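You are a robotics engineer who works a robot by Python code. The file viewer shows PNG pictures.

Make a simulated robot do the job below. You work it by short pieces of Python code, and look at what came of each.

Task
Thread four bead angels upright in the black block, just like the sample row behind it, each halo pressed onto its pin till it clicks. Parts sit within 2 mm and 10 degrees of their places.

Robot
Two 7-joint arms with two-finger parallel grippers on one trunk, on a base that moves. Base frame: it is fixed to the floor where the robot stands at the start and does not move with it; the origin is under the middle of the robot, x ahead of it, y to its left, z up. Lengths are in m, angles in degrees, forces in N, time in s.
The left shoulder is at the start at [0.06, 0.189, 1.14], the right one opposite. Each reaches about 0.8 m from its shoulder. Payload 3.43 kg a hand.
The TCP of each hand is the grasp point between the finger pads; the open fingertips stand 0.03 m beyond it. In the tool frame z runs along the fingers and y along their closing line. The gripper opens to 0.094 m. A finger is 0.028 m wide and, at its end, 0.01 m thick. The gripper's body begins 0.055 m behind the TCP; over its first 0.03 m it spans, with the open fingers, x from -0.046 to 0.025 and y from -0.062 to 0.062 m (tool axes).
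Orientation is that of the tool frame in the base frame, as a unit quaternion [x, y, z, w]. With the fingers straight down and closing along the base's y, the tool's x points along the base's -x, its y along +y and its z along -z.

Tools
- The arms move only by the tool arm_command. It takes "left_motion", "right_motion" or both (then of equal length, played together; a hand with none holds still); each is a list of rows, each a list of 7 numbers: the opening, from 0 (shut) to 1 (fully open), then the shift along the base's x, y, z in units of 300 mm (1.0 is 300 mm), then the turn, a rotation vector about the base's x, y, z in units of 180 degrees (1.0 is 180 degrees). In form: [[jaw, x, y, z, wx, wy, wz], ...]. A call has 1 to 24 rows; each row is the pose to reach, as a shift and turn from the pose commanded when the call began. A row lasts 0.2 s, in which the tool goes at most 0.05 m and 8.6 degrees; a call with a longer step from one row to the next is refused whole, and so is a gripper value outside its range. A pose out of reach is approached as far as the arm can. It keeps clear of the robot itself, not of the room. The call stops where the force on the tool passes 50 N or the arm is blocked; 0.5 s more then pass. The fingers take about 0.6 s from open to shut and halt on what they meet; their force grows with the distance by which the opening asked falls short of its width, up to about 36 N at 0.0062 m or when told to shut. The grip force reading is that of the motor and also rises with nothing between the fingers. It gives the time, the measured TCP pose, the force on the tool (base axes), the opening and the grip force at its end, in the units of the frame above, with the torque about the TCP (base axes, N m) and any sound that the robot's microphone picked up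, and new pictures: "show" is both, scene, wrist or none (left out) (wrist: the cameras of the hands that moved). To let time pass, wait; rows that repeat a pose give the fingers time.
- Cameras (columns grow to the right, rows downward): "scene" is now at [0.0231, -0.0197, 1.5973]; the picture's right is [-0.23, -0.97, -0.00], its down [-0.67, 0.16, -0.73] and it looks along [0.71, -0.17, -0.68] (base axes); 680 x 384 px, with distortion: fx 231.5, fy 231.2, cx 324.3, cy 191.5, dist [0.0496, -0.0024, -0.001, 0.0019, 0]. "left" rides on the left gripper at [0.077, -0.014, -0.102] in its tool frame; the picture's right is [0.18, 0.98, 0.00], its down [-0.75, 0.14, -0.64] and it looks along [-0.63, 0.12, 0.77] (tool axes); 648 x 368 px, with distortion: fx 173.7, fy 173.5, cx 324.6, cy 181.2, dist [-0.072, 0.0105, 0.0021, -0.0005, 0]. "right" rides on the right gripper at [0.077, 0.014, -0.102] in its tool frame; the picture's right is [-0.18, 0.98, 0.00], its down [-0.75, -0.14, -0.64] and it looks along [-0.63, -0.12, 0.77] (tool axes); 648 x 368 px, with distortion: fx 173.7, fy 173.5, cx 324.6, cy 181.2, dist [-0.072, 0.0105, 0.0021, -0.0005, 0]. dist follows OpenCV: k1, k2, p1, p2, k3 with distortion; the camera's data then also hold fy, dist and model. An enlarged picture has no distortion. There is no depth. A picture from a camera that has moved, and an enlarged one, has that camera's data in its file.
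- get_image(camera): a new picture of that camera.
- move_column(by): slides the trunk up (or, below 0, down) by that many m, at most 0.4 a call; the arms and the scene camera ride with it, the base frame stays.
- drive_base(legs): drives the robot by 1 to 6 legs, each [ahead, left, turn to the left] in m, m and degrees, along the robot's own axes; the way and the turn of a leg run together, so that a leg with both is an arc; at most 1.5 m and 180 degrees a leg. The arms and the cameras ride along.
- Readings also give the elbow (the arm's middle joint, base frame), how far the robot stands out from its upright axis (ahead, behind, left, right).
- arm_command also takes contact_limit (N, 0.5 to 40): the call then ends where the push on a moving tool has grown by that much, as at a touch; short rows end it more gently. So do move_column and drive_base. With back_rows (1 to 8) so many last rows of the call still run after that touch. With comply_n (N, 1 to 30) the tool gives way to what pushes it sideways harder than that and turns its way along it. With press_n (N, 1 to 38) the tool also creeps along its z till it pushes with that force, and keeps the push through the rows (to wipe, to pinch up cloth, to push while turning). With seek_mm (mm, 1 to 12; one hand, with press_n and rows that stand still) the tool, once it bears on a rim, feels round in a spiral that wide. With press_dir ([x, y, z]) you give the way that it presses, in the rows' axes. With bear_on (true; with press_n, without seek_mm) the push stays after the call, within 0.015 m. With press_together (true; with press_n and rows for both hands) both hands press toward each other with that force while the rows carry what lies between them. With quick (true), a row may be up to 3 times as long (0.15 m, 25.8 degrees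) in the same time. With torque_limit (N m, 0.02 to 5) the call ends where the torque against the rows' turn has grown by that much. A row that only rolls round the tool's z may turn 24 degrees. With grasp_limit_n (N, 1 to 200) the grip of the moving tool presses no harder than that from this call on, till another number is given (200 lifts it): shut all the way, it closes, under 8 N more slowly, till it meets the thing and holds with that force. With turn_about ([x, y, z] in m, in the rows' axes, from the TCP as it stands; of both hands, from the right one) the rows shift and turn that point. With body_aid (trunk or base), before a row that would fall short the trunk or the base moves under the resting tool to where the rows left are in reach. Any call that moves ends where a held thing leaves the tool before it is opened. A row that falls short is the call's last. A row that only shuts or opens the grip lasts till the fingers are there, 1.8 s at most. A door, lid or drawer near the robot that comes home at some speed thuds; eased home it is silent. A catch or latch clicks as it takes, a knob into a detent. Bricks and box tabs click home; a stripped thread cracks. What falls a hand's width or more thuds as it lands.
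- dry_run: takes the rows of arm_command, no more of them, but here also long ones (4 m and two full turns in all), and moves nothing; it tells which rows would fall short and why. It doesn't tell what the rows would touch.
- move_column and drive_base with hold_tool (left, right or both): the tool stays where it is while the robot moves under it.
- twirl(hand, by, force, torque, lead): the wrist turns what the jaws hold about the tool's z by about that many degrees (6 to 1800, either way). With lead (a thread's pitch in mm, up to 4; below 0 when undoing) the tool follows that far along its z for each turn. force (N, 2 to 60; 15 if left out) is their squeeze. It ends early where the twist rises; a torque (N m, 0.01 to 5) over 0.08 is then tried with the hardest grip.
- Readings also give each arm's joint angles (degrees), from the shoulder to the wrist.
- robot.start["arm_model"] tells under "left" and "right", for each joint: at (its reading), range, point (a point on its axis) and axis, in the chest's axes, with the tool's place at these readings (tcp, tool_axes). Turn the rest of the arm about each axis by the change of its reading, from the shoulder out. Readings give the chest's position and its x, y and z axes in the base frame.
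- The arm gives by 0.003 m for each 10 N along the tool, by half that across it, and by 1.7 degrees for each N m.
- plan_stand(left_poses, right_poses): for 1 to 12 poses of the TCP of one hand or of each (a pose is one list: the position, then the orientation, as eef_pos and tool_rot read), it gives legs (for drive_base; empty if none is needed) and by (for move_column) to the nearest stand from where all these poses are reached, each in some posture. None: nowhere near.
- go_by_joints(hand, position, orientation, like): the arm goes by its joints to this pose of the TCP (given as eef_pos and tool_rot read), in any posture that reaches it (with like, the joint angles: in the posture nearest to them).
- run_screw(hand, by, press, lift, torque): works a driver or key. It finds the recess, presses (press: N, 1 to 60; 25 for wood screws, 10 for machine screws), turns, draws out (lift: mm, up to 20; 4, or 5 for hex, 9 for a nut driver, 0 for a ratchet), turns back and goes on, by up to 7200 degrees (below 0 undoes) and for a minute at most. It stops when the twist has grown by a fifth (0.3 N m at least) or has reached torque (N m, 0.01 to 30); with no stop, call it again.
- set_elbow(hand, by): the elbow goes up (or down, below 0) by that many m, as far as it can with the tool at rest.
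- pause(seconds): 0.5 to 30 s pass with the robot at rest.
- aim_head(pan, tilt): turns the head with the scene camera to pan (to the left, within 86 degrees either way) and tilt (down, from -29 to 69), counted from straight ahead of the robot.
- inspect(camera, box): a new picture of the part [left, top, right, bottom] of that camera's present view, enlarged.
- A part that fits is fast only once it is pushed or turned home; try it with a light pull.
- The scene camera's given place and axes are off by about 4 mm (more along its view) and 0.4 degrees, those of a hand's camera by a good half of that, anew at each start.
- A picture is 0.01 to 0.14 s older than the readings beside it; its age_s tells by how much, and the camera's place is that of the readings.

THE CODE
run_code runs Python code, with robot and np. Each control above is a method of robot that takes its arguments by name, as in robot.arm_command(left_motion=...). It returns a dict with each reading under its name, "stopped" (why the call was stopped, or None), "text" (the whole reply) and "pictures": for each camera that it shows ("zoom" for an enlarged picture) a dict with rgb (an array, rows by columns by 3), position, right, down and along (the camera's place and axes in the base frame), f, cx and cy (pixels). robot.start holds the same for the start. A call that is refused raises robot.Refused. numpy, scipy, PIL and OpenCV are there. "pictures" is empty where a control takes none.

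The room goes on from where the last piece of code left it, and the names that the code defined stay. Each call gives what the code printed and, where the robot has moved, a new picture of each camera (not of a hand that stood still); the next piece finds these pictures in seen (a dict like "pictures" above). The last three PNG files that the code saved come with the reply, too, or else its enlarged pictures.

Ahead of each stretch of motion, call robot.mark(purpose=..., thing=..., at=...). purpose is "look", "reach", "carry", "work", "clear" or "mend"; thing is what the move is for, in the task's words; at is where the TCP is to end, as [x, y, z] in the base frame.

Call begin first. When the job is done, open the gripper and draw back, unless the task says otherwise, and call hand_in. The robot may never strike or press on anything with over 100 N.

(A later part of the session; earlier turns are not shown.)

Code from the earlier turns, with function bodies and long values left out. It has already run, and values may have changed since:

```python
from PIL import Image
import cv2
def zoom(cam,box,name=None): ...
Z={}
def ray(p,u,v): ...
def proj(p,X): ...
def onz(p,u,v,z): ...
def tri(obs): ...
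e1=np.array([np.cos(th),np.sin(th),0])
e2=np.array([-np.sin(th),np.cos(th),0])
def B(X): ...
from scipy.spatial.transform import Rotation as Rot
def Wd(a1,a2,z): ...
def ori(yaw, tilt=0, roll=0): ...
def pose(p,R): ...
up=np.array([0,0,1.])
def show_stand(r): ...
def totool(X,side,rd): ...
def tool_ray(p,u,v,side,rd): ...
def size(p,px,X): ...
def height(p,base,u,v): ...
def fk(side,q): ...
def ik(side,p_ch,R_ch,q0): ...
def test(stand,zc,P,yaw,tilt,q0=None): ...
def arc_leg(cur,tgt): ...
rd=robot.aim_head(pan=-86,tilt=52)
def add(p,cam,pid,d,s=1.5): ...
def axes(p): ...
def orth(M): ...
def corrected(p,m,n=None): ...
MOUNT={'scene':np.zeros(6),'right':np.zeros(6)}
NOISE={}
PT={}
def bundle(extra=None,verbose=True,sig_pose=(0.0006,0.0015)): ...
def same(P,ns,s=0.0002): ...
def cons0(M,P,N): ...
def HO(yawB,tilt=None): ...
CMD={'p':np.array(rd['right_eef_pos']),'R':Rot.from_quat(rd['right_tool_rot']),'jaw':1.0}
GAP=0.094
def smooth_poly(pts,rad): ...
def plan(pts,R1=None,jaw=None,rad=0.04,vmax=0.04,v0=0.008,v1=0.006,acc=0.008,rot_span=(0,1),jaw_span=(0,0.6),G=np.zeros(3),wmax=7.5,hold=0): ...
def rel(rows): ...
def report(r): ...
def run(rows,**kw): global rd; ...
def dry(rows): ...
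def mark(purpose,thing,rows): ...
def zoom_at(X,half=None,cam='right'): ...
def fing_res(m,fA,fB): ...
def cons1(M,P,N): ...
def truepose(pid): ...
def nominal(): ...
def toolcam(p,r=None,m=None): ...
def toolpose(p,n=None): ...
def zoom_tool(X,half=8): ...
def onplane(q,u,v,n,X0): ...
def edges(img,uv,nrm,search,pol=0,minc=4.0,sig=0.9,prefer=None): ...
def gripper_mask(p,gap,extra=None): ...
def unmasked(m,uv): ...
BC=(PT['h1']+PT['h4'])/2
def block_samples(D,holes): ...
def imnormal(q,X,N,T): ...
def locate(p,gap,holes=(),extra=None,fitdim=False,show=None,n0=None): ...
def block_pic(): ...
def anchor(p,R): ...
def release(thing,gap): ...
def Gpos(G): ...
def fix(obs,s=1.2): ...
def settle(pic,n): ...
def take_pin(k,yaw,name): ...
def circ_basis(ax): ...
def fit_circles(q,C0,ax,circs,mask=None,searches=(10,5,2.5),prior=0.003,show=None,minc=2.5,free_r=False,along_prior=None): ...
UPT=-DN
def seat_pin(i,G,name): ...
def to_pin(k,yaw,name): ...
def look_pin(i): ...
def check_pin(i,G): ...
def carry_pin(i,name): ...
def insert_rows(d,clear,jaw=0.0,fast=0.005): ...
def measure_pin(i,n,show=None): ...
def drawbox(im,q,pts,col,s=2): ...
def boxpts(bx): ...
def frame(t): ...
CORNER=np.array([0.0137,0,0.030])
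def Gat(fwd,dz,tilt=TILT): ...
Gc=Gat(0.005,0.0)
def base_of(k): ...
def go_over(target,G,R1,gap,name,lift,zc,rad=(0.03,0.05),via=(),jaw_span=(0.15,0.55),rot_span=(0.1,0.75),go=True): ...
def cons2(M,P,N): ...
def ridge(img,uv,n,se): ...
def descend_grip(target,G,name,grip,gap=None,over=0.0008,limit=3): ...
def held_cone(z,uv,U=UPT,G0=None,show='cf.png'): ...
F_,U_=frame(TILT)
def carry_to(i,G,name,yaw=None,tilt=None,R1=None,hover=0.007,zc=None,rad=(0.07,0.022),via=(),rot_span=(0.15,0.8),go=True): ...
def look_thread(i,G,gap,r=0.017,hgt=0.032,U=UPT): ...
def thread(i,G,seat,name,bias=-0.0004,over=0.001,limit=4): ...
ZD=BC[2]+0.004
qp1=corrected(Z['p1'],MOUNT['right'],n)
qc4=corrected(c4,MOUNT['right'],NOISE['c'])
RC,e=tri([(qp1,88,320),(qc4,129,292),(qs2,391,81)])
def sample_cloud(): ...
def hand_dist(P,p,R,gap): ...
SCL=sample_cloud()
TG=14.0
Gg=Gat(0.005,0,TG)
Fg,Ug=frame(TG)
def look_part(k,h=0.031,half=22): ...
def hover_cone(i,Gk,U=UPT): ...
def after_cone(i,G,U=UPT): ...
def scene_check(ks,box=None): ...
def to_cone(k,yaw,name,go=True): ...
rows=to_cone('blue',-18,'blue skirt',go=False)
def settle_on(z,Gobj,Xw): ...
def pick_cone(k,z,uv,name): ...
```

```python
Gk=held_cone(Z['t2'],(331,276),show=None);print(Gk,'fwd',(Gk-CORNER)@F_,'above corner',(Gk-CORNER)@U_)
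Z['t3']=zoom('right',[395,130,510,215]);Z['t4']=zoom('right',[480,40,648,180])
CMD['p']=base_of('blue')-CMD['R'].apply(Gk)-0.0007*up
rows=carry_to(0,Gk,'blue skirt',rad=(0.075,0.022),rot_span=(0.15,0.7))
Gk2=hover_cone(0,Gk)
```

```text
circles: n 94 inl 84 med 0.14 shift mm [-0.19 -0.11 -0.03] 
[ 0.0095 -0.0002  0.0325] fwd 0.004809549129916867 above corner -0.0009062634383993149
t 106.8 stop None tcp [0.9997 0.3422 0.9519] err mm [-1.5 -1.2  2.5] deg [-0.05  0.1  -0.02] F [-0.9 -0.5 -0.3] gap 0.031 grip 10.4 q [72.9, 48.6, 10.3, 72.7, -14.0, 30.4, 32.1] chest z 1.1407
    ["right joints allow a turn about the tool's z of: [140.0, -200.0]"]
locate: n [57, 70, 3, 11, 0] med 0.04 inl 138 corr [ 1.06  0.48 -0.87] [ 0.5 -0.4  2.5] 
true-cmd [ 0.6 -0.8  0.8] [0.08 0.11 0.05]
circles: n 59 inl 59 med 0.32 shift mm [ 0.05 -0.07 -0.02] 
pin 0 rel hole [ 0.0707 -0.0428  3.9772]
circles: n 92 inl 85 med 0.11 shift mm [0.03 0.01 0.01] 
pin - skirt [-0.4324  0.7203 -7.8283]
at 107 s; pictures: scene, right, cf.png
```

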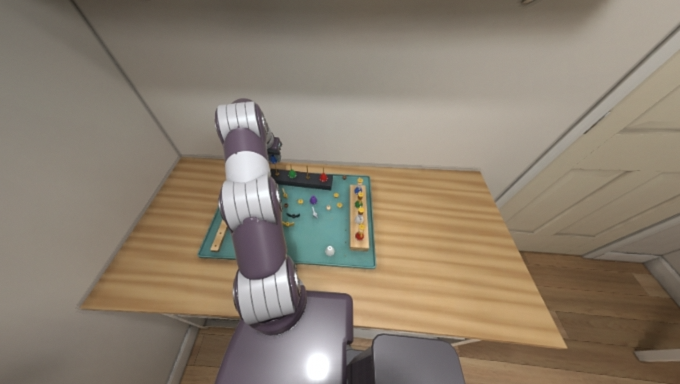

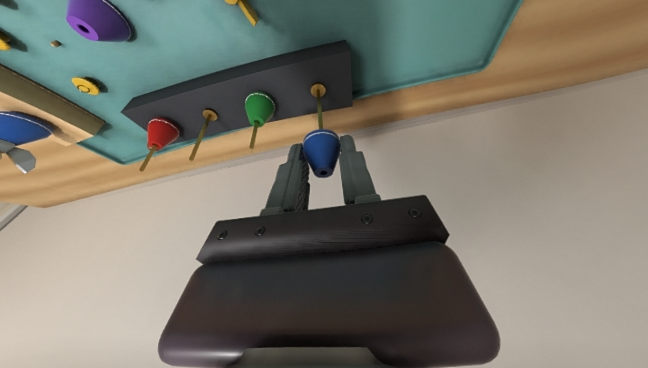

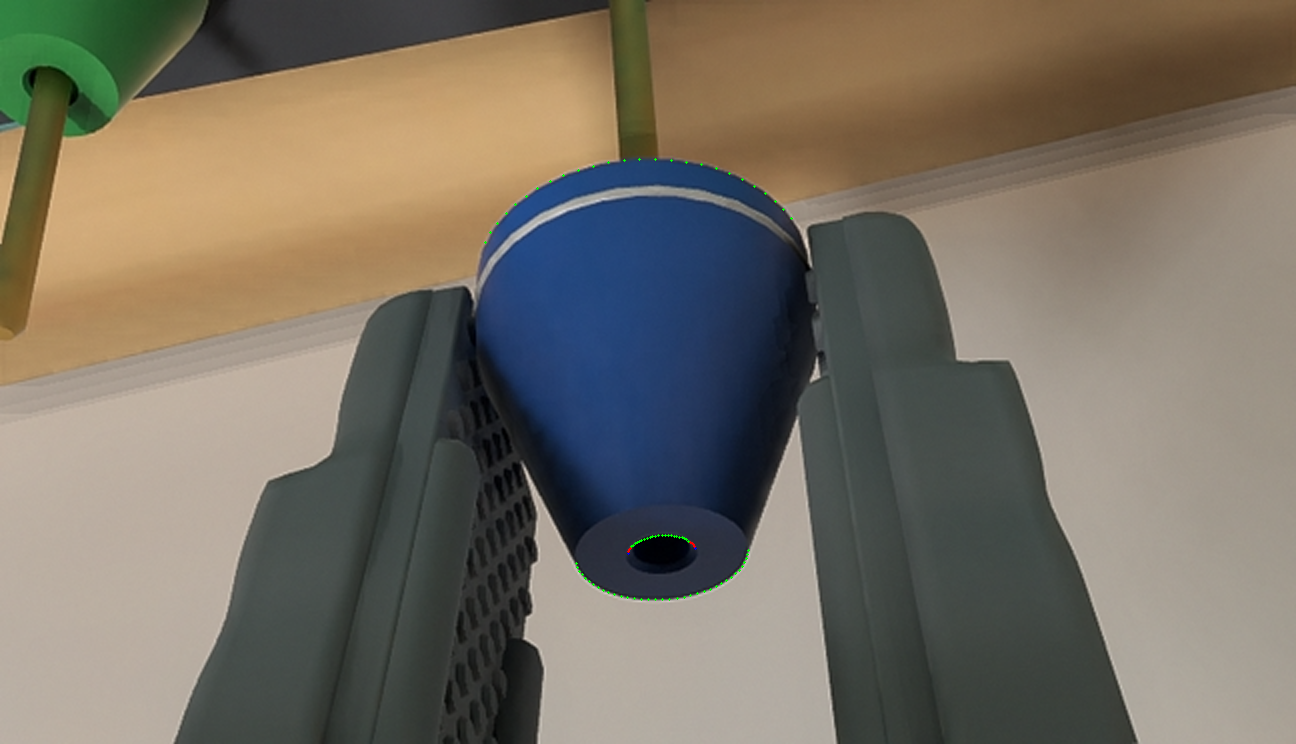

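```python
thread(0,Gk2,ZD,'blue skirt',bias=-0.0006,over=0.0003)
e=after_cone(0,Gk2)
if e[2]<7.5:
    release('blue skirt',0.044)
    scene_check(['white','halo4','light2'])
    rows=to_cone('white',-24,'white skirt',go=False);dry(rows)
```

```text
19 rows [ -1.0324   0.7203 -78.6055]
t 111.0 stop None tcp [1.0004 0.3425 0.8732] err mm [-0.4 -0.8  1.6] deg [-0.08 -0.14 -0.2 ] F [0.  0.7 2.7] gap 0.031 grip 10.5 q [72.8, 57.0, 13.5, 68.4, -18.2, 23.3, 36.8] chest z 1.1408
    ["right joints allow a turn about the tool's z of: [130.0, -210.0]"]
locate: n [31, 70, 1, 10, 0] med 0.07 inl 111 corr [-0.32  0.63 -0.94] [ 0.8 -0.2  0.4] 
true-cmd [ 0.8 -0.2  1.1] [ 0.02 -0.12 -0.03]
circles: n 90 inl 90 med 0.14 shift mm [ 0.1  -0.03 -0.06] 
skirt - hole [ 0.2171 -0.2255  4.8654]
t 111.8 stop None tcp [0.999  0.3419 0.8738] err mm [-2.5 -1.2  1.1] deg [-0.28  0.2  -0.06] F [-0.2 -0.1  0.5] gap 0.0441 grip 0.1 q [72.7, 57.0, 13.6, 68.4, -18.3, 23.3, 37.0] chest z 1.1407
    ["right joints allow a turn about the tool's z of: [130.0, -210.0]"]
clear 62.1 {'body': np.float64(52.1), 'cam': np.float64(173.8), 'arm': np.float64(152.3), 'ring': np.float64(98.8), 'fing': np.float64(62.6)}
20 rows; right hand would fall short: row 17, 18, 19, 20 (row 17: joint 2, 5 at its end (1 is at the shoulder); short by 0.019 m and 1.0 degrees; another posture of the arm reaches the last pose; with body_aid the robot looks for a place from which the rows are in reach)
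at 112 s; pictures: scene, right, sc.png
```

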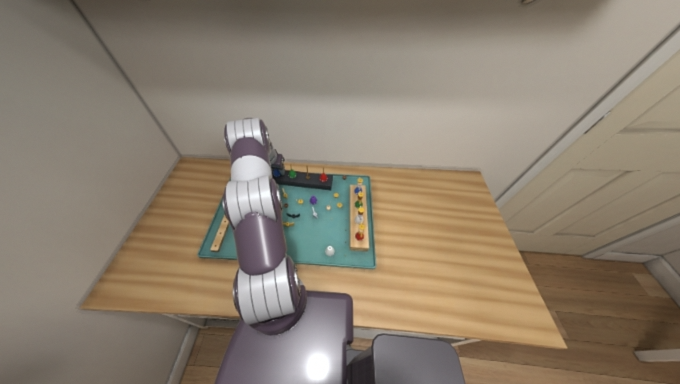

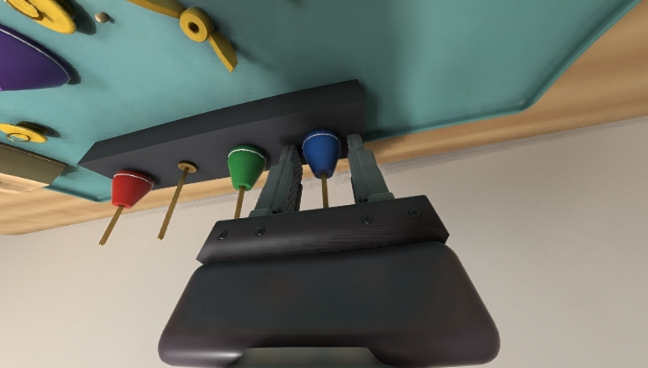

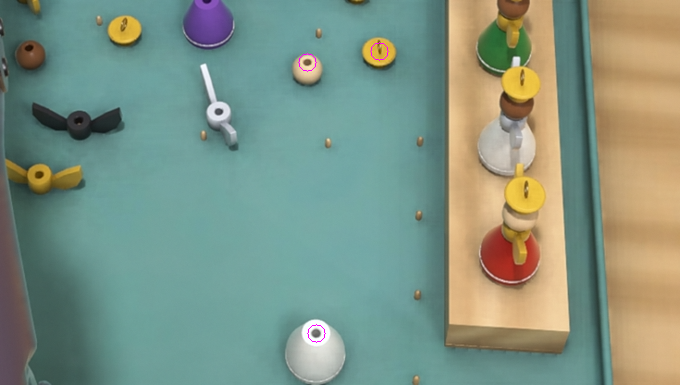

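```python
SH=np.array(rd['chest position'])+np.array(rd['chest axes']).T@np.array([0.059,-0.1884,0]);print(B(SH))
def armdir(X): d=B(X-SH);return np.degrees(np.arctan2(d[1],d[0]))
def yaw_of(R): y=B(R.apply([0,1,0]));return np.degrees(np.arctan2(-y[0],y[1]))
def tilt_of(R): return np.degrees(np.arccos(-R.apply([0,0,1])[2]))
def follow(rows,G,leave=(0.1,0.4),arrive=(0.55,0.85)):
    """re-aim the hand along the arm in mid-way"""
    g=np.array([Gpos(G)]+[p_+R_.apply(G) for _,p_,R_ in rows]);s=np.r_[0,np.cumsum(np.linalg.norm(np.diff(g,axis=0),axis=1))];s/=s[-1]
    def sm(t,sp): t=np.clip((t-sp[0])/(sp[1]-sp[0]),0,1);return t*t*(3-2*t)
    Ra,Rb=CMD['R'],rows[-1][2];o0=yaw_of(Ra)-armdir(g[0]);o1=yaw_of(Rb)-armdir(g[-1]);t0,t1=tilt_of(Ra),tilt_of(Rb)
    E0=Ra*HO(yaw_of(Ra),t0).inv();out=[]
    for (j,p_,R_),gi,si in zip(rows,g[1:],s[1:]):
        R=Rot.from_rotvec(E0.as_rotvec()*(1-sm(si,leave)))*HO(armdir(gi)+o0*(1-sm(si,leave))+o1*sm(si,arrive),t0+(t1-t0)*sm(si,(leave[0],arrive[1])))
        out.append((j,gi-R.apply(G),R))
    Rs=[Ra]+[r[2] for r in out];Ps=[CMD['p']]+[r[1] for r in out]
    print('max step',round(max(np.degrees((b_*a_.inv()).magnitude()) for a_,b_ in zip(Rs,Rs[1:])),1),round(max(np.linalg.norm(b_-a_) for a_,b_ in zip(Ps,Ps[1:])),3))
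    return out
print(armdir(PT['white']))
for tl in [20,14,10]:
    Gw=Gat(0.005,0,tl);gb=base_of('white');g0=Gpos(Gw)
    rows=plan([np.r_[g0[:2],0.95],np.r_[gb[:2],0.92],gb+0.046*up],HO(armdir(gb),tl),jaw=0.046/GAP,G=Gw,rad=[0.03,0.06],vmax=0.038,v0=0.008,v1=0.004,acc=0.007)
    rows=follow(rows,Gw,leave=(0.15,0.4));dry(rows+[(0.5,rows[-1][1]-0.047*up,rows[-1][2])])
```

```text
[0.4529 0.1994 1.1403]
-25.448524407154256
max step 5.6 0.037
20 rows; every row is in reach
max step 5.6 0.037
20 rows; every row is in reach
max step 5.7 0.037
20 rows; every row is in reach
at 112 s; pictures: scene
```

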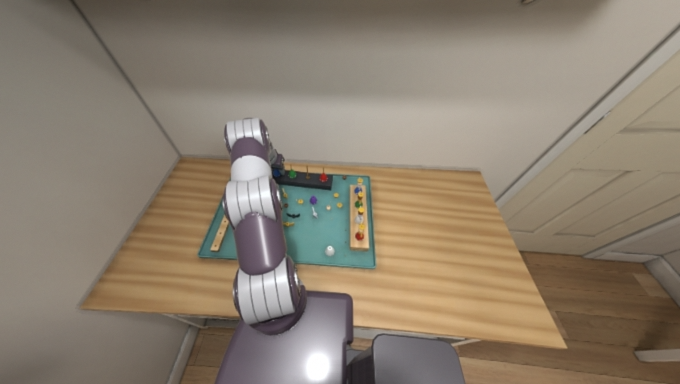

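```python
gb=base_of('white');g0=Gpos(Gg)
rows=plan([np.r_[g0[:2],0.95],np.r_[gb[:2],0.92],gb+0.046*up],HO(armdir(gb),TG),jaw=0.046/GAP,G=Gg,rad=[0.03,0.06],vmax=0.038,v0=0.008,v1=0.004,acc=0.007)
rows=follow(rows,Gg,leave=(0.15,0.4))
mark('reach','white skirt',rows); run(rows)
Z['u1']=look_part('white')
```

```text
max step 5.6 0.037
t 116.5 stop None tcp [0.6743 0.0926 0.8839] err mm [-1.8 -0.6  0.7] deg [0.   0.37 0.05] F [-0.5  0.4 -0.4] gap 0.0451 grip 0.1 q [115.8, 12.5, 43.9, 128.4, 0.2, -18.5, -0.5] chest z 1.1419
    ["right joints allow a turn about the tool's z of: [170.0, -170.0]"]
at 117 s; pictures: scene, right, 283_zoom.png
```

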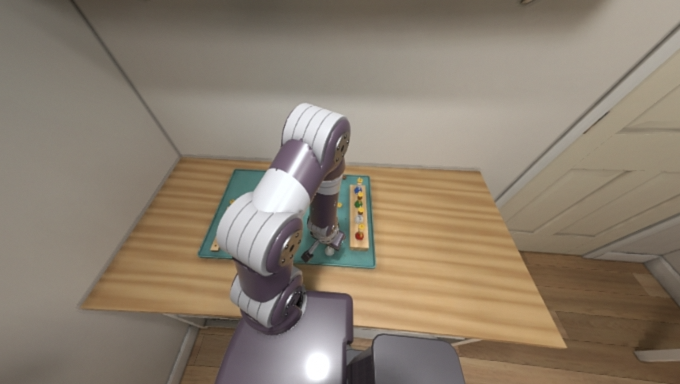

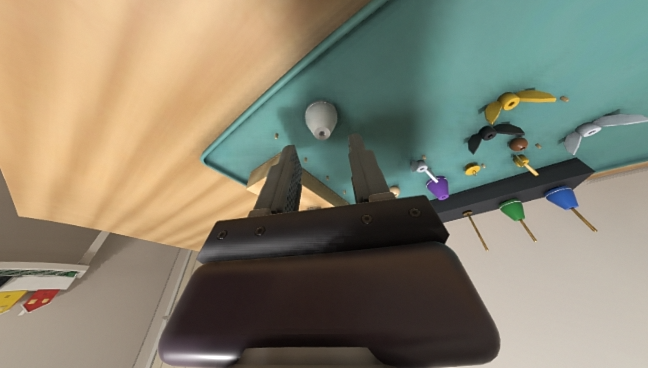

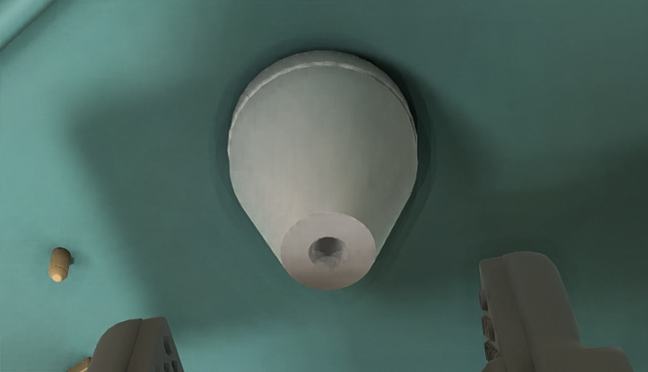

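```python
def pick_cone(k,z,uv,name,G):
    p,R=toolpose(z);U=R.inv().apply(up)
    Go=held_cone(z,uv,U=U,G0=R.inv().apply(base_of(k)-p)+0.001*U,show=None)
    settle_on(z,Go,base_of(k))
    descend_grip(base_of(k),G,name,12,over=-0.0003)
    return zoom_tool([Gc+0.035*UPT,Gc-0.02*UPT],16)
Z['u2']=pick_cone('white',Z['u1'],(328,252),'white skirt',Gg)
```

```text
circles: n 90 inl 88 med 0.14 shift mm [ 0.61  0.07 -1.39] 
pic pose vs part [-0.5  0.1 -1.2] true-cmd [-0.2 -0.7 -0.3] [ 0.    0.4  -0.04]
offset [  0.471    0.6614 -45.3837]
t 119.9 stop stopped in row 11 (right hand): the force on the tool changed by as much as was asked; the commanded pose now lies on the row's line, as far along as the tool got tcp [0.6756 0.0932 0.8391] err mm [0. 0. 0.] deg [ 0.24 -0.05 -0.03] F [-0.1 -0.6  0.5] gap 0.0338 grip 0.1 q [115.6, 21.2, 49.1, 121.3, -0.1, -25.1, -0.1] chest z 1.1419
    ["right joints allow a turn about the tool's z of: [170.0, -170.0]", "stopped in row 11 (right hand): the force on the tool changed by as much as was asked; the commanded pose now lies on the row's line, as far along as the tool got"]
at 120 s; pictures: scene, right, 287_zoom.png
```

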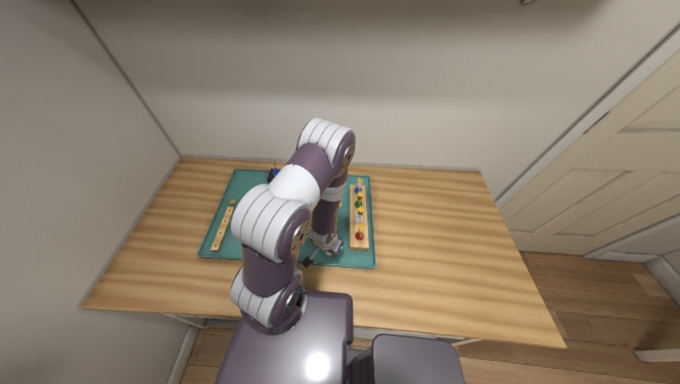

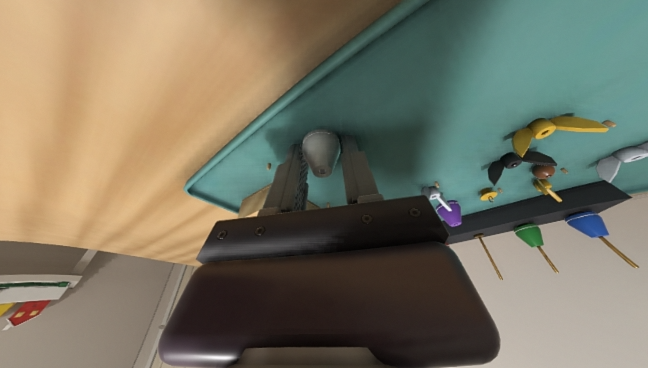

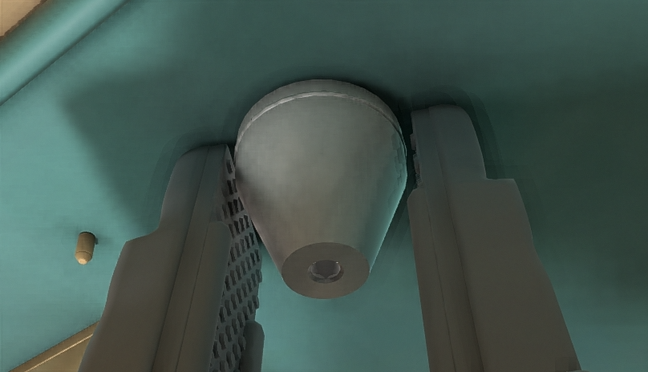

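```python
rows=[(0.0,CMD['p']+0.0003*up,CMD['R'])];mark('reach','white skirt',rows);run(rows,grasp_limit_n=12)
Z['u3']=zoom_tool([Gc+0.035*UPT,Gc-0.02*UPT],16)
Gk=held_cone(Z['u3'],(329,271),U=Ug,G0=Gg,show='cf.png');print(Gk,'fwd',(Gk-CORNER)@Fg,'above corner',(Gk-CORNER)@Ug)
```

```text
t 120.4 stop None tcp [0.6752 0.0931 0.839 ] err mm [-0.4 -0.1 -0.4] deg [ 0.24  0.07 -0.04] F [0.4 0.4 2.1] gap 0.0311 grip 9.7 q [115.6, 21.2, 49.1, 121.2, 0.1, -25.1, -0.2] chest z 1.142
    ["right joints allow a turn about the tool's z of: [170.0, -170.0]"]
circles: n 91 inl 84 med 0.18 shift mm [ 0.04 -0.11 -0.14] 
[ 0.0086 -0.0002  0.0322] fwd 0.005480710918617674 above corner -0.0008725280059310729
at 120 s; pictures: scene, cf.png
```

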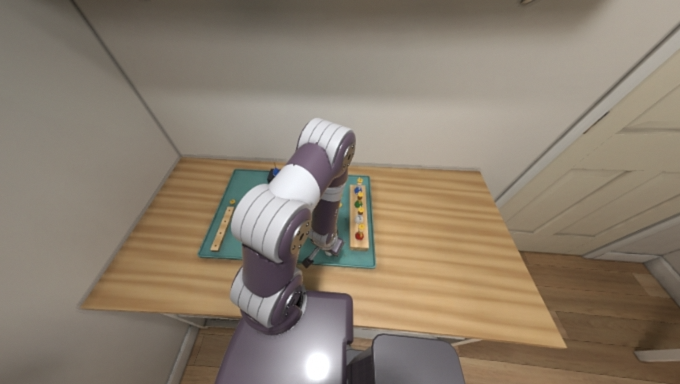

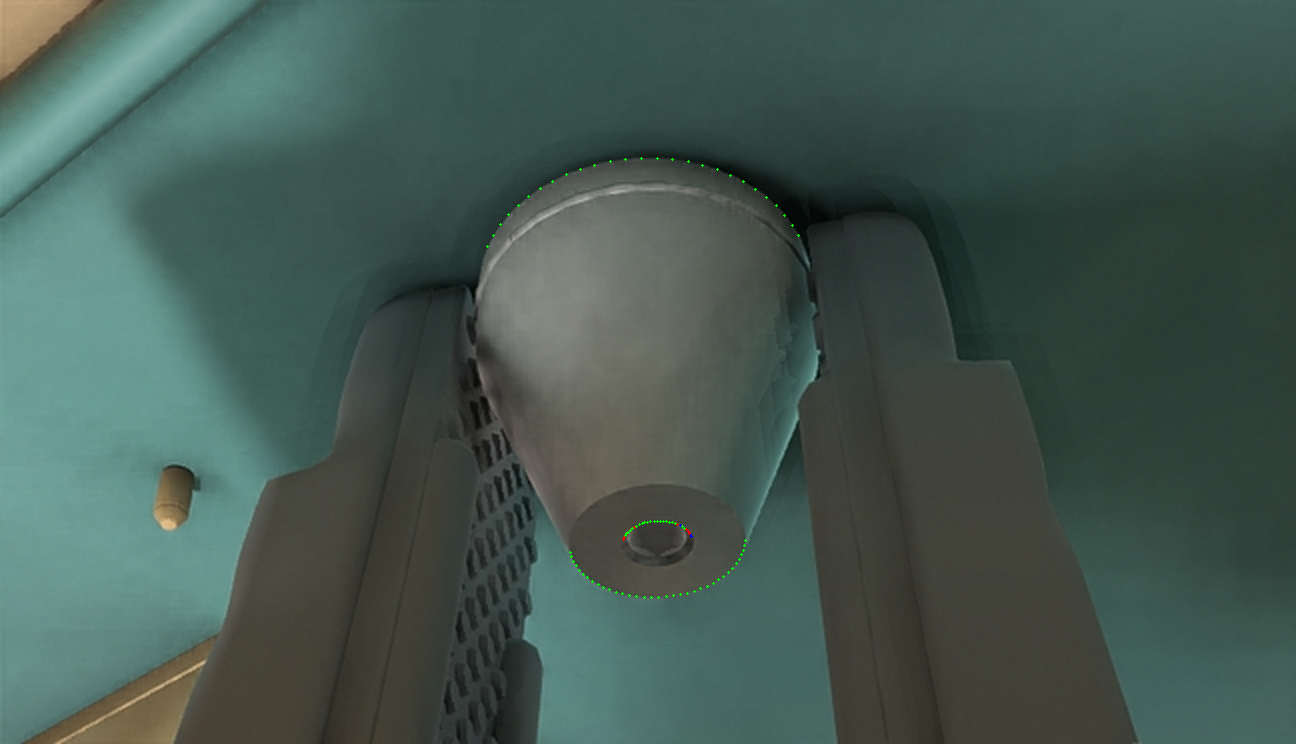

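```python
CMD['p']=base_of('white')-CMD['R'].apply(Gk)-0.0005*up
rows=carry_to(2,Gk,'white skirt',tilt=TG,rad=(0.075,0.022),go=False);rows=follow(rows,Gk,leave=(0.05,0.3),arrive=(0.65,0.88));dry(rows)
print(min(min(hand_dist(SCL,p_,R_,0.032).values()) for j,p_,R_ in rows))
mark('carry','white skirt',rows);run(rows)
Gk2=hover_cone(2,Gk,Ug)
```

```text
max step 4.2 0.035
18 rows; every row is in reach
46.6
t 124.4 stop None tcp [0.9936 0.2083 0.9492] err mm [-0.3  0.7  0.3] deg [-0.02  0.04 -0.3 ] F [-0.7  0.2 -0.8] gap 0.031 grip 10.0 q [88.6, 47.5, 9.2, 76.5, -2.5, 33.0, 7.7] chest z 1.1427
    ["right joints allow a turn about the tool's z of: [160.0, -180.0]"]
locate: n [47, 67, 20, 20, 0] med 0.04 inl 152 corr [ 0.24 -0.02  0.91] [-0.8 -0.5  1. ] 
true-cmd [1.3 1.4 1.5] [ 0.07  0.07 -0.3 ]
circles: n 60 inl 60 med 0.2 shift mm [ 0.21 -0.46 -0.03] 
pin 2 rel hole [ 0.3681 -0.3382  3.9701]
circles: n 92 inl 88 med 0.19 shift mm [ 0.05 -0.02 -0.02] 
pin - skirt [-0.8777 -1.7612 -8.4974]
at 124 s; pictures: scene, right, cf.png
```

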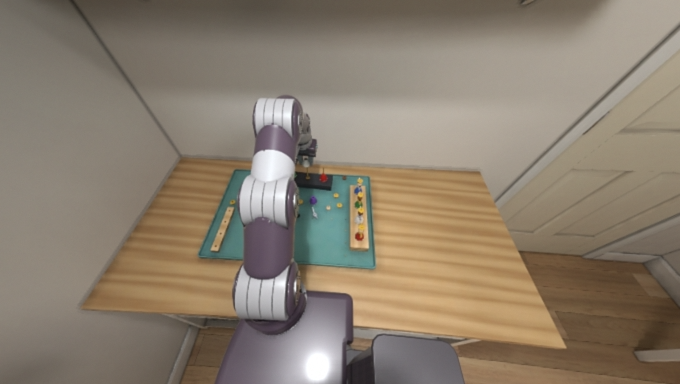

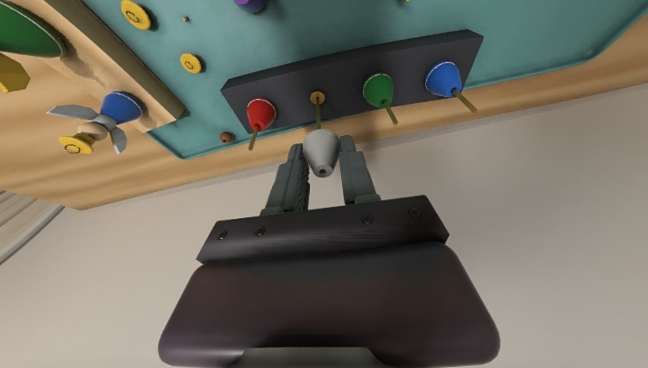

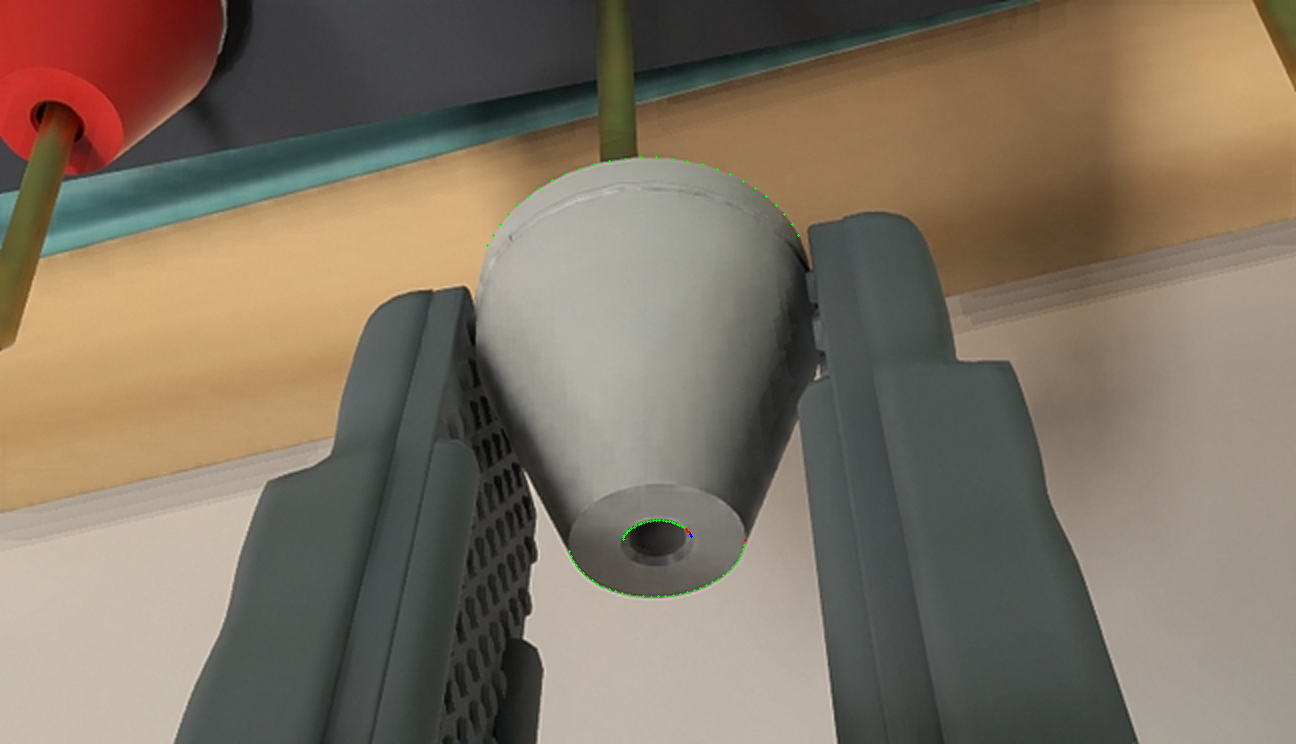

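```python
thread(2,Gk2,ZD,'white skirt',bias=-0.0006,over=0.0003)
e=after_cone(2,Gk2,Ug)
if e[2]<7.5:
    release('white skirt',0.044)
    Z['v4']=zoom('right',[130,0,460,70])
```

```text
19 rows [ -1.4777  -1.7612 -79.2675]
t 129.0 stop stopped in row 19 (right hand): the force on the tool changed by as much as was asked; the commanded pose now lies on the row's line, as far along as the tool got tcp [0.9931 0.2057 0.8727] err mm [0. 0. 0.] deg [-0.08 -0.14 -0.  ] F [-0.1  0.5  1.1] gap 0.031 grip 10.0 q [88.8, 55.5, 12.4, 73.2, -3.1, 25.0, 8.2] chest z 1.1426
    ["right joints allow a turn about the tool's z of: [160.0, -180.0]", "stopped in row 19 (right hand): the force on the tool changed by as much as was asked; the commanded pose now lies on the row's line, as far along as the tool got"]
locate: n [22, 70, 13, 20, 0] med 0.09 inl 123 corr [ 1.23  0.63 -0.38] [-0.2 -0.2  2. ] 
true-cmd [ 0.7  1.4 -0.6] [ 0.03 -0.03  0.07]
circles: n 89 inl 89 med 0.09 shift mm [ 0.14  0.07 -0.53] 
skirt - hole [-0.4867 -0.3835  5.1924]
t 129.5 stop None tcp [0.9906 0.2061 0.8722] err mm [-3.1 -1.   0.1] deg [-0.12 -0.   -0.07] F [-0.5  1.2 -0.2] gap 0.0439 grip 0.1 q [88.9, 55.6, 12.4, 73.1, -3.1, 25.0, 8.1] chest z 1.1427
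    ["right joints allow a turn about the tool's z of: [160.0, -180.0]"]
at 130 s; pictures: scene, right, 304_zoom.png, 306_zoom.png, 308_zoom.png
```

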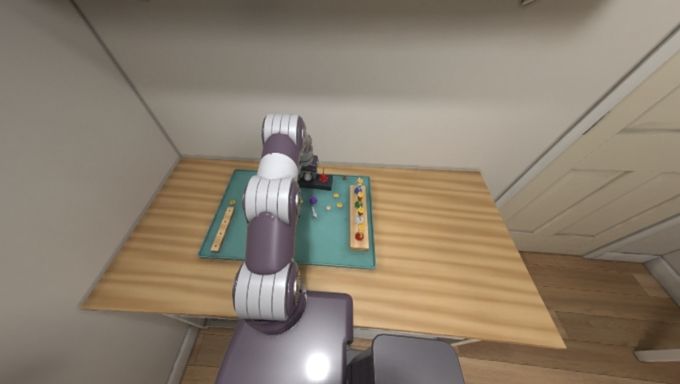

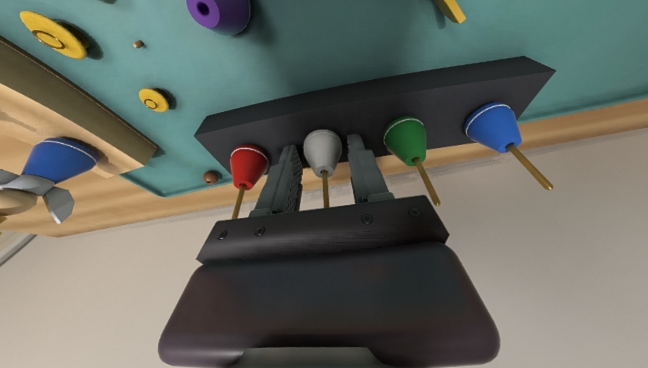

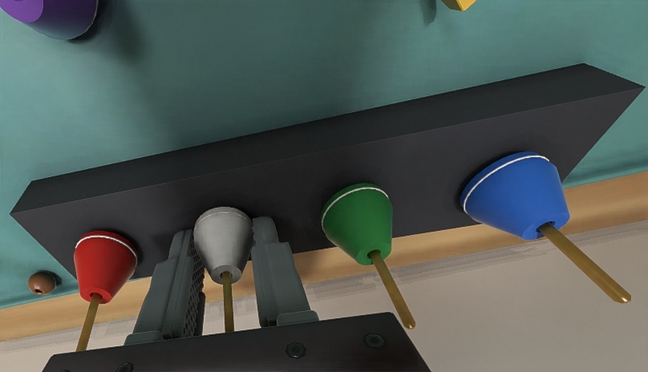

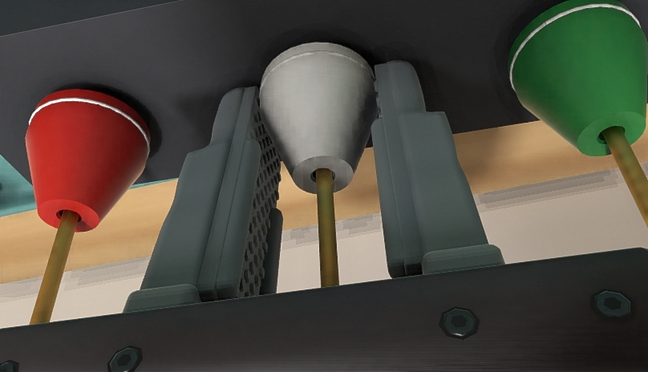

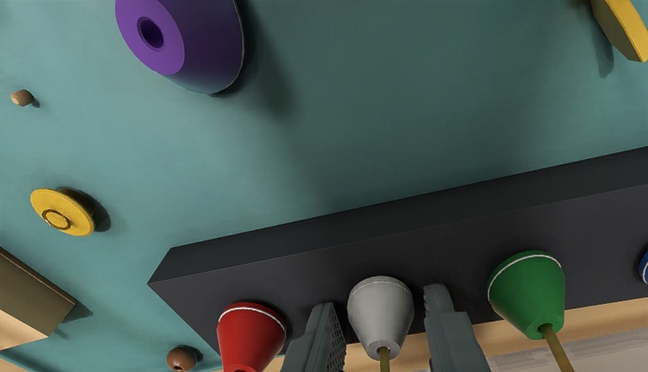

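```python
ax0=np.r_[RC[:2],0]
def prof(q,pts,off=0.0015): 
    return [tuple(np.round([(onplane(q,u,v,e2,ax0+off*e2)-ax0)@e1*1000,(onplane(q,u,v,e2,ax0+off*e2)[2]-BC[2])*1000],1)) for u,v in pts]
print('far wing',prof(qp1,[(248,180),(280,187),(299,217),(298,246),(280,269),(257,243),(234,203)]))
print('near wing',prof(qc4,[(191,153),(158,129),(99,115),(43,123),(22,151),(100,164),(170,175)]))
Z['t4b']=Z['t4'];Image.fromarray(Z['t4']['rgb']).resize((1296,744),Image.BICUBIC).save('t4.png');Image.fromarray(Z['t3']['rgb']).resize((1296,744),Image.BICUBIC).save('t3.png')
scene_check(['silver2','s2F','s2N','halo2','purple','light2'])
```

```text
far wing [(np.float64(8.2), np.float64(38.7)), (np.float64(15.3), np.float64(37.4)), (np.float64(23.4), np.float64(44.6)), (np.float64(27.0), np.float64(53.7)), (np.float64(25.9), np.float64(61.9)), (np.float64(17.9), np.float64(56.0)), (np.float64(8.6), np.float64(46.6))]
near wing [(np.float64(-8.0), np.float64(37.5)), (np.float64(-15.0), np.float64(37.4)), (np.float64(-23.0), np.float64(44.4)), (np.float64(-27.3), np.float64(54.8)), (np.float64(-26.3), np.float64(63.7)), (np.float64(-17.6), np.float64(56.0)), (np.float64(-8.2), np.float64(47.4))]
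at 130 s; pictures: t4.png, t3.png, sc.png
```

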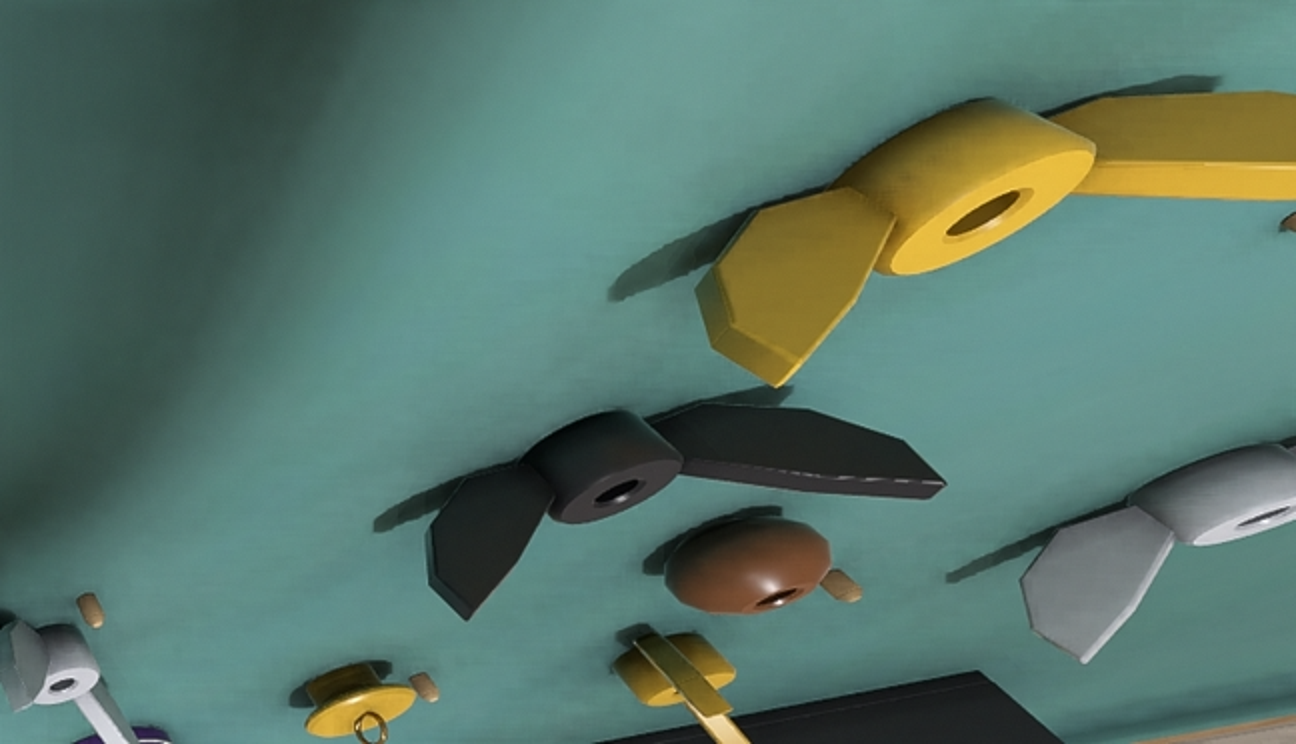

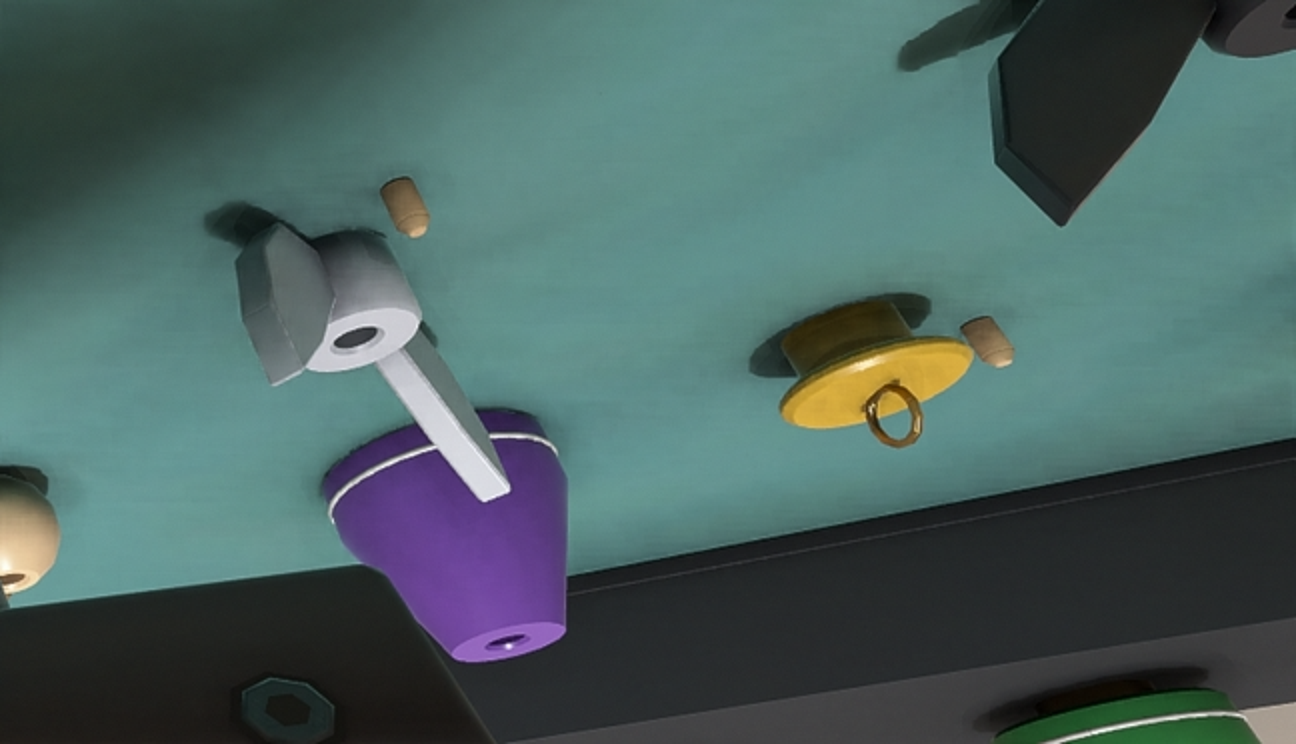

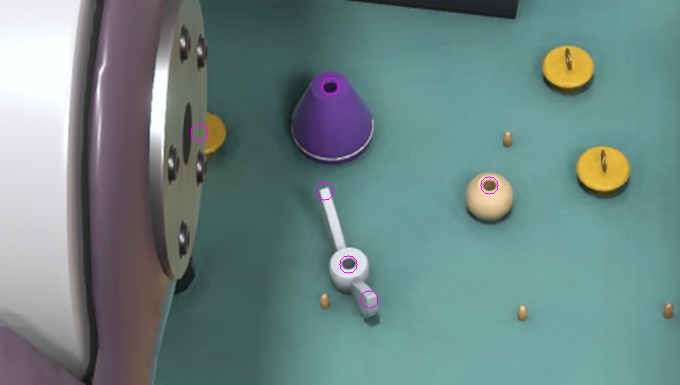

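```python
TW=12.0;Fw,Uw=frame(TW);Gw=Gat(0.007,-0.012,TW)
def span_heading(a_,b_): d=B(PT[a_]-PT[b_]);return np.degrees(np.arctan2(d[1],d[0]))
WH={'silver2':span_heading('s2F','s2N')-90,'gold1':span_heading('g1F','g1N')-90,'gold2':span_heading('g2L','g2R')-90,'silver1':span_heading('s1L','s1R')-90};print(WH)
def to_wing(k,name,gap=0.064,go=True,zup=0.94):
    gb=base_of(k);g0=Gpos(Gw)
    rows=plan([np.r_[g0[:2],zup],np.r_[gb[:2],0.905],gb+0.027*up],HO(WH[k],TW),jaw=gap/GAP,G=Gw,rad=[0.03,0.05],vmax=0.036,v0=0.008,v1=0.004,acc=0.007,rot_span=(rs0(g0,zup,gb),0.85),jaw_span=(rs0(g0,zup,gb),0.65))
    if go: mark('reach',name,rows); run(rows)
    return rows
def rs0(g0,zup,gb): 
    L=(zup-g0[2])+np.linalg.norm((gb-g0)[:2])+0.07-0.03;return (0.908-g0[2])/L
rows=to_wing('silver2','silver wings',go=False);dry(rows+[(0.6,rows[-1][1]-0.027*up,rows[-1][2])])
for j,p_,R_ in rows: print(round(j*GAP,3),B(p_+R_.apply(CORNER)),round(yaw_of(R_)))
```

```text
{'silver2': np.float64(-65.0732447431582), 'gold1': np.float64(-60.37749823965726), 'gold2': np.float64(-4.911886736944197), 'silver1': np.float64(35.47251008194176)}
17 rows; every row is in reach
0.044 [0.9877 0.2075 0.8507] -4
0.044 [0.9877 0.2075 0.8684] -4
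0.044 [0.9877 0.2075 0.8926] -4
0.044 [0.9877 0.2076 0.9235] -5
0.049 [0.9726 0.2043 0.9465] -11
0.052 [0.9494 0.1989 0.944 ] -18
0.055 [0.9295 0.1943 0.9399] -26
0.058 [0.911  0.19   0.9361] -33
0.061 [0.8927 0.1857 0.9323] -40
0.064 [0.8739 0.1811 0.9284] -48
0.064 [0.8533 0.1759 0.9233] -55
0.064 [0.8319 0.1704 0.9087] -62
0.064 [0.8206 0.1675 0.8849] -65
0.064 [0.8188 0.167  0.8647] -65
0.064 [0.8188 0.167  0.8509] -65
0.064 [0.8188 0.167  0.8438] -65
at 130 s; pictures: scene
```

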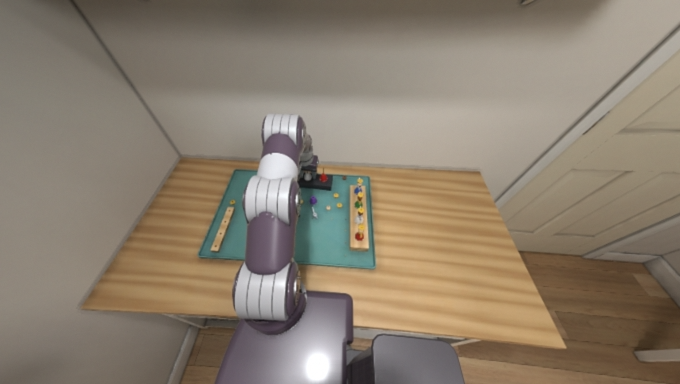

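```python
mark('reach','silver wings',rows); run(rows)
def wing_pic(G): return zoom_tool([G+np.array([0,0.033,0])+0.03*Uw,G-np.array([0,0.033,0])+0.03*Uw,G-0.006*Uw],5)
Z['w5']=wing_pic(Gw-0.027*Uw)
Image.fromarray(Z['w5']['rgb']).resize((1296,744),Image.BICUBIC).save('w.png')
Z['w6']=zoom('right',[150,30,520,220])
```

```text
t 133.1 stop None tcp [0.8188 0.1582 0.8775] err mm [-3.  -2.3  1.5] deg [ 0.12 -0.13  0.37] F [-0.7 -0.2 -0.7] gap 0.0641 grip 0.1 q [90.5, 26.5, 37.5, 97.6, -39.9, 16.6, 102.4] chest z 1.1427
    ["right joints allow a turn about the tool's z of: [80.0, -290.0]"]
at 133 s; pictures: scene, right, w.png
```

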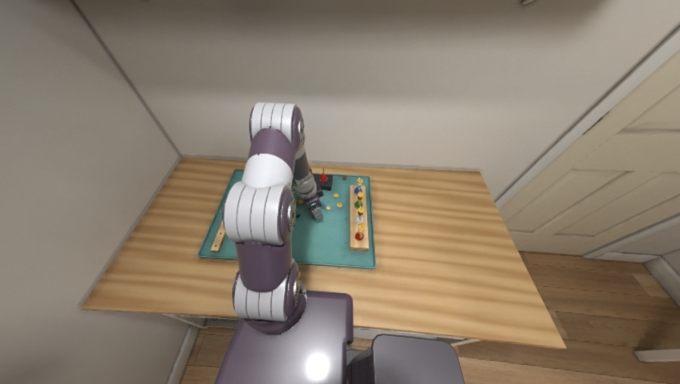

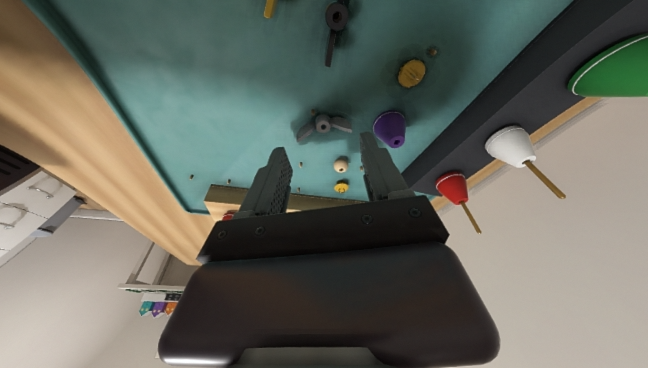

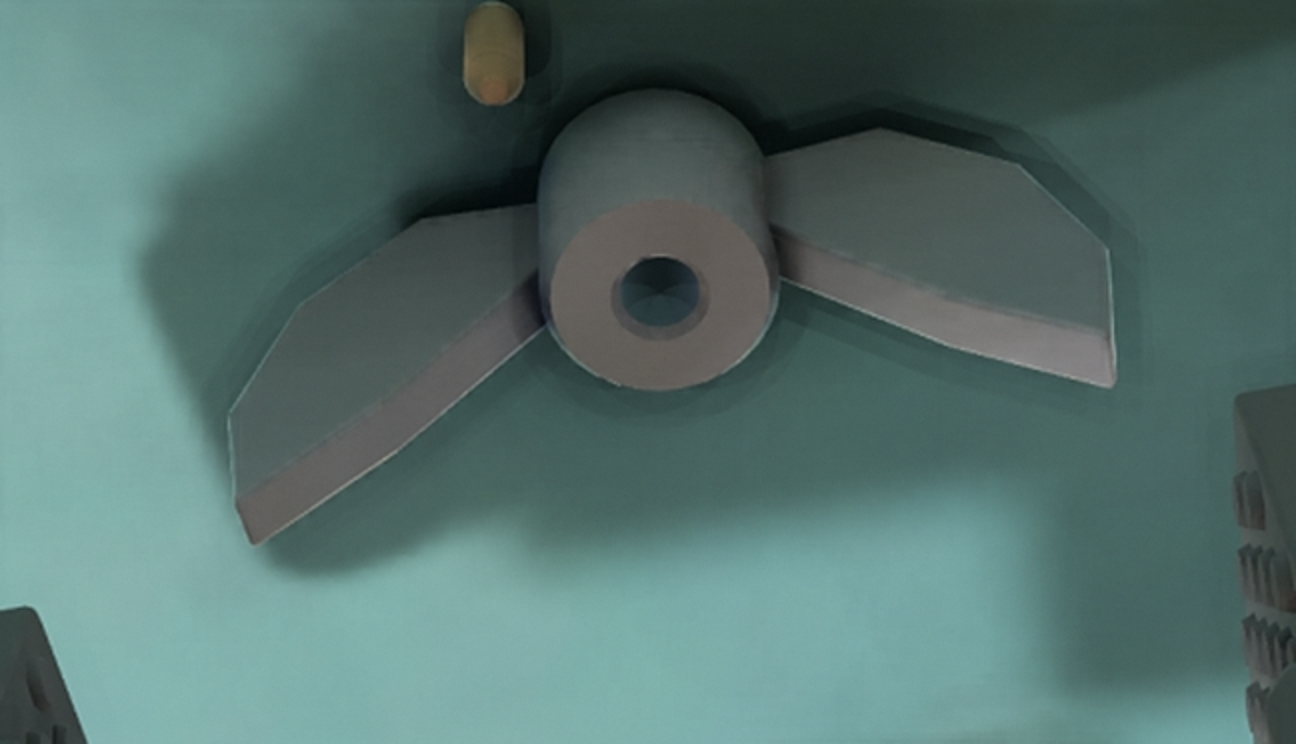

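```python
q=corrected(Z['w6'],MOUNT['right']);im=Z['w6']['rgb'].copy()
for k in ['purple','light2','halo2','halo4','silver2','black','pg2','pg3']: print(k,proj(q,PT[k]))
Z['w7']=zoom('right',[310,50,450,200])
q=corrected(Z['w7'],MOUNT['right'])
for k in ['purple','light2','halo2','halo4','silver2']: print(k,proj(q,PT[k]))
Z['w8']=zoom('right',[400,0,648,230])
n=locate(Z['w8'],0.064,show='loc.png')
Image.fromarray(Z['w7']['rgb']).save('w7.png')
```

```text
purple [420.0255 224.2597]
light2 [330.672  269.5235]
halo2 [448.2661 110.5696]
halo4 [330.3162 297.5385]
silver2 [301.4117 201.7056]
black [319.8616  11.2009]
pg2 [152.1342 288.1237]
pg3 [210.4154 294.7163]
purple [358.0221 233.7449]
light2 [225.6898 300.7807]
halo2 [399.8464  65.3701]
halo4 [225.1629 342.2707]
silver2 [182.3553 200.3425]
locate: n [21, 44, 0, 0, 0] med 0.05 inl 65 corr [0.96 0.1  0.34] [-1.4 -0.1  1.1]
at 133 s; pictures: loc.png, w7.png
```

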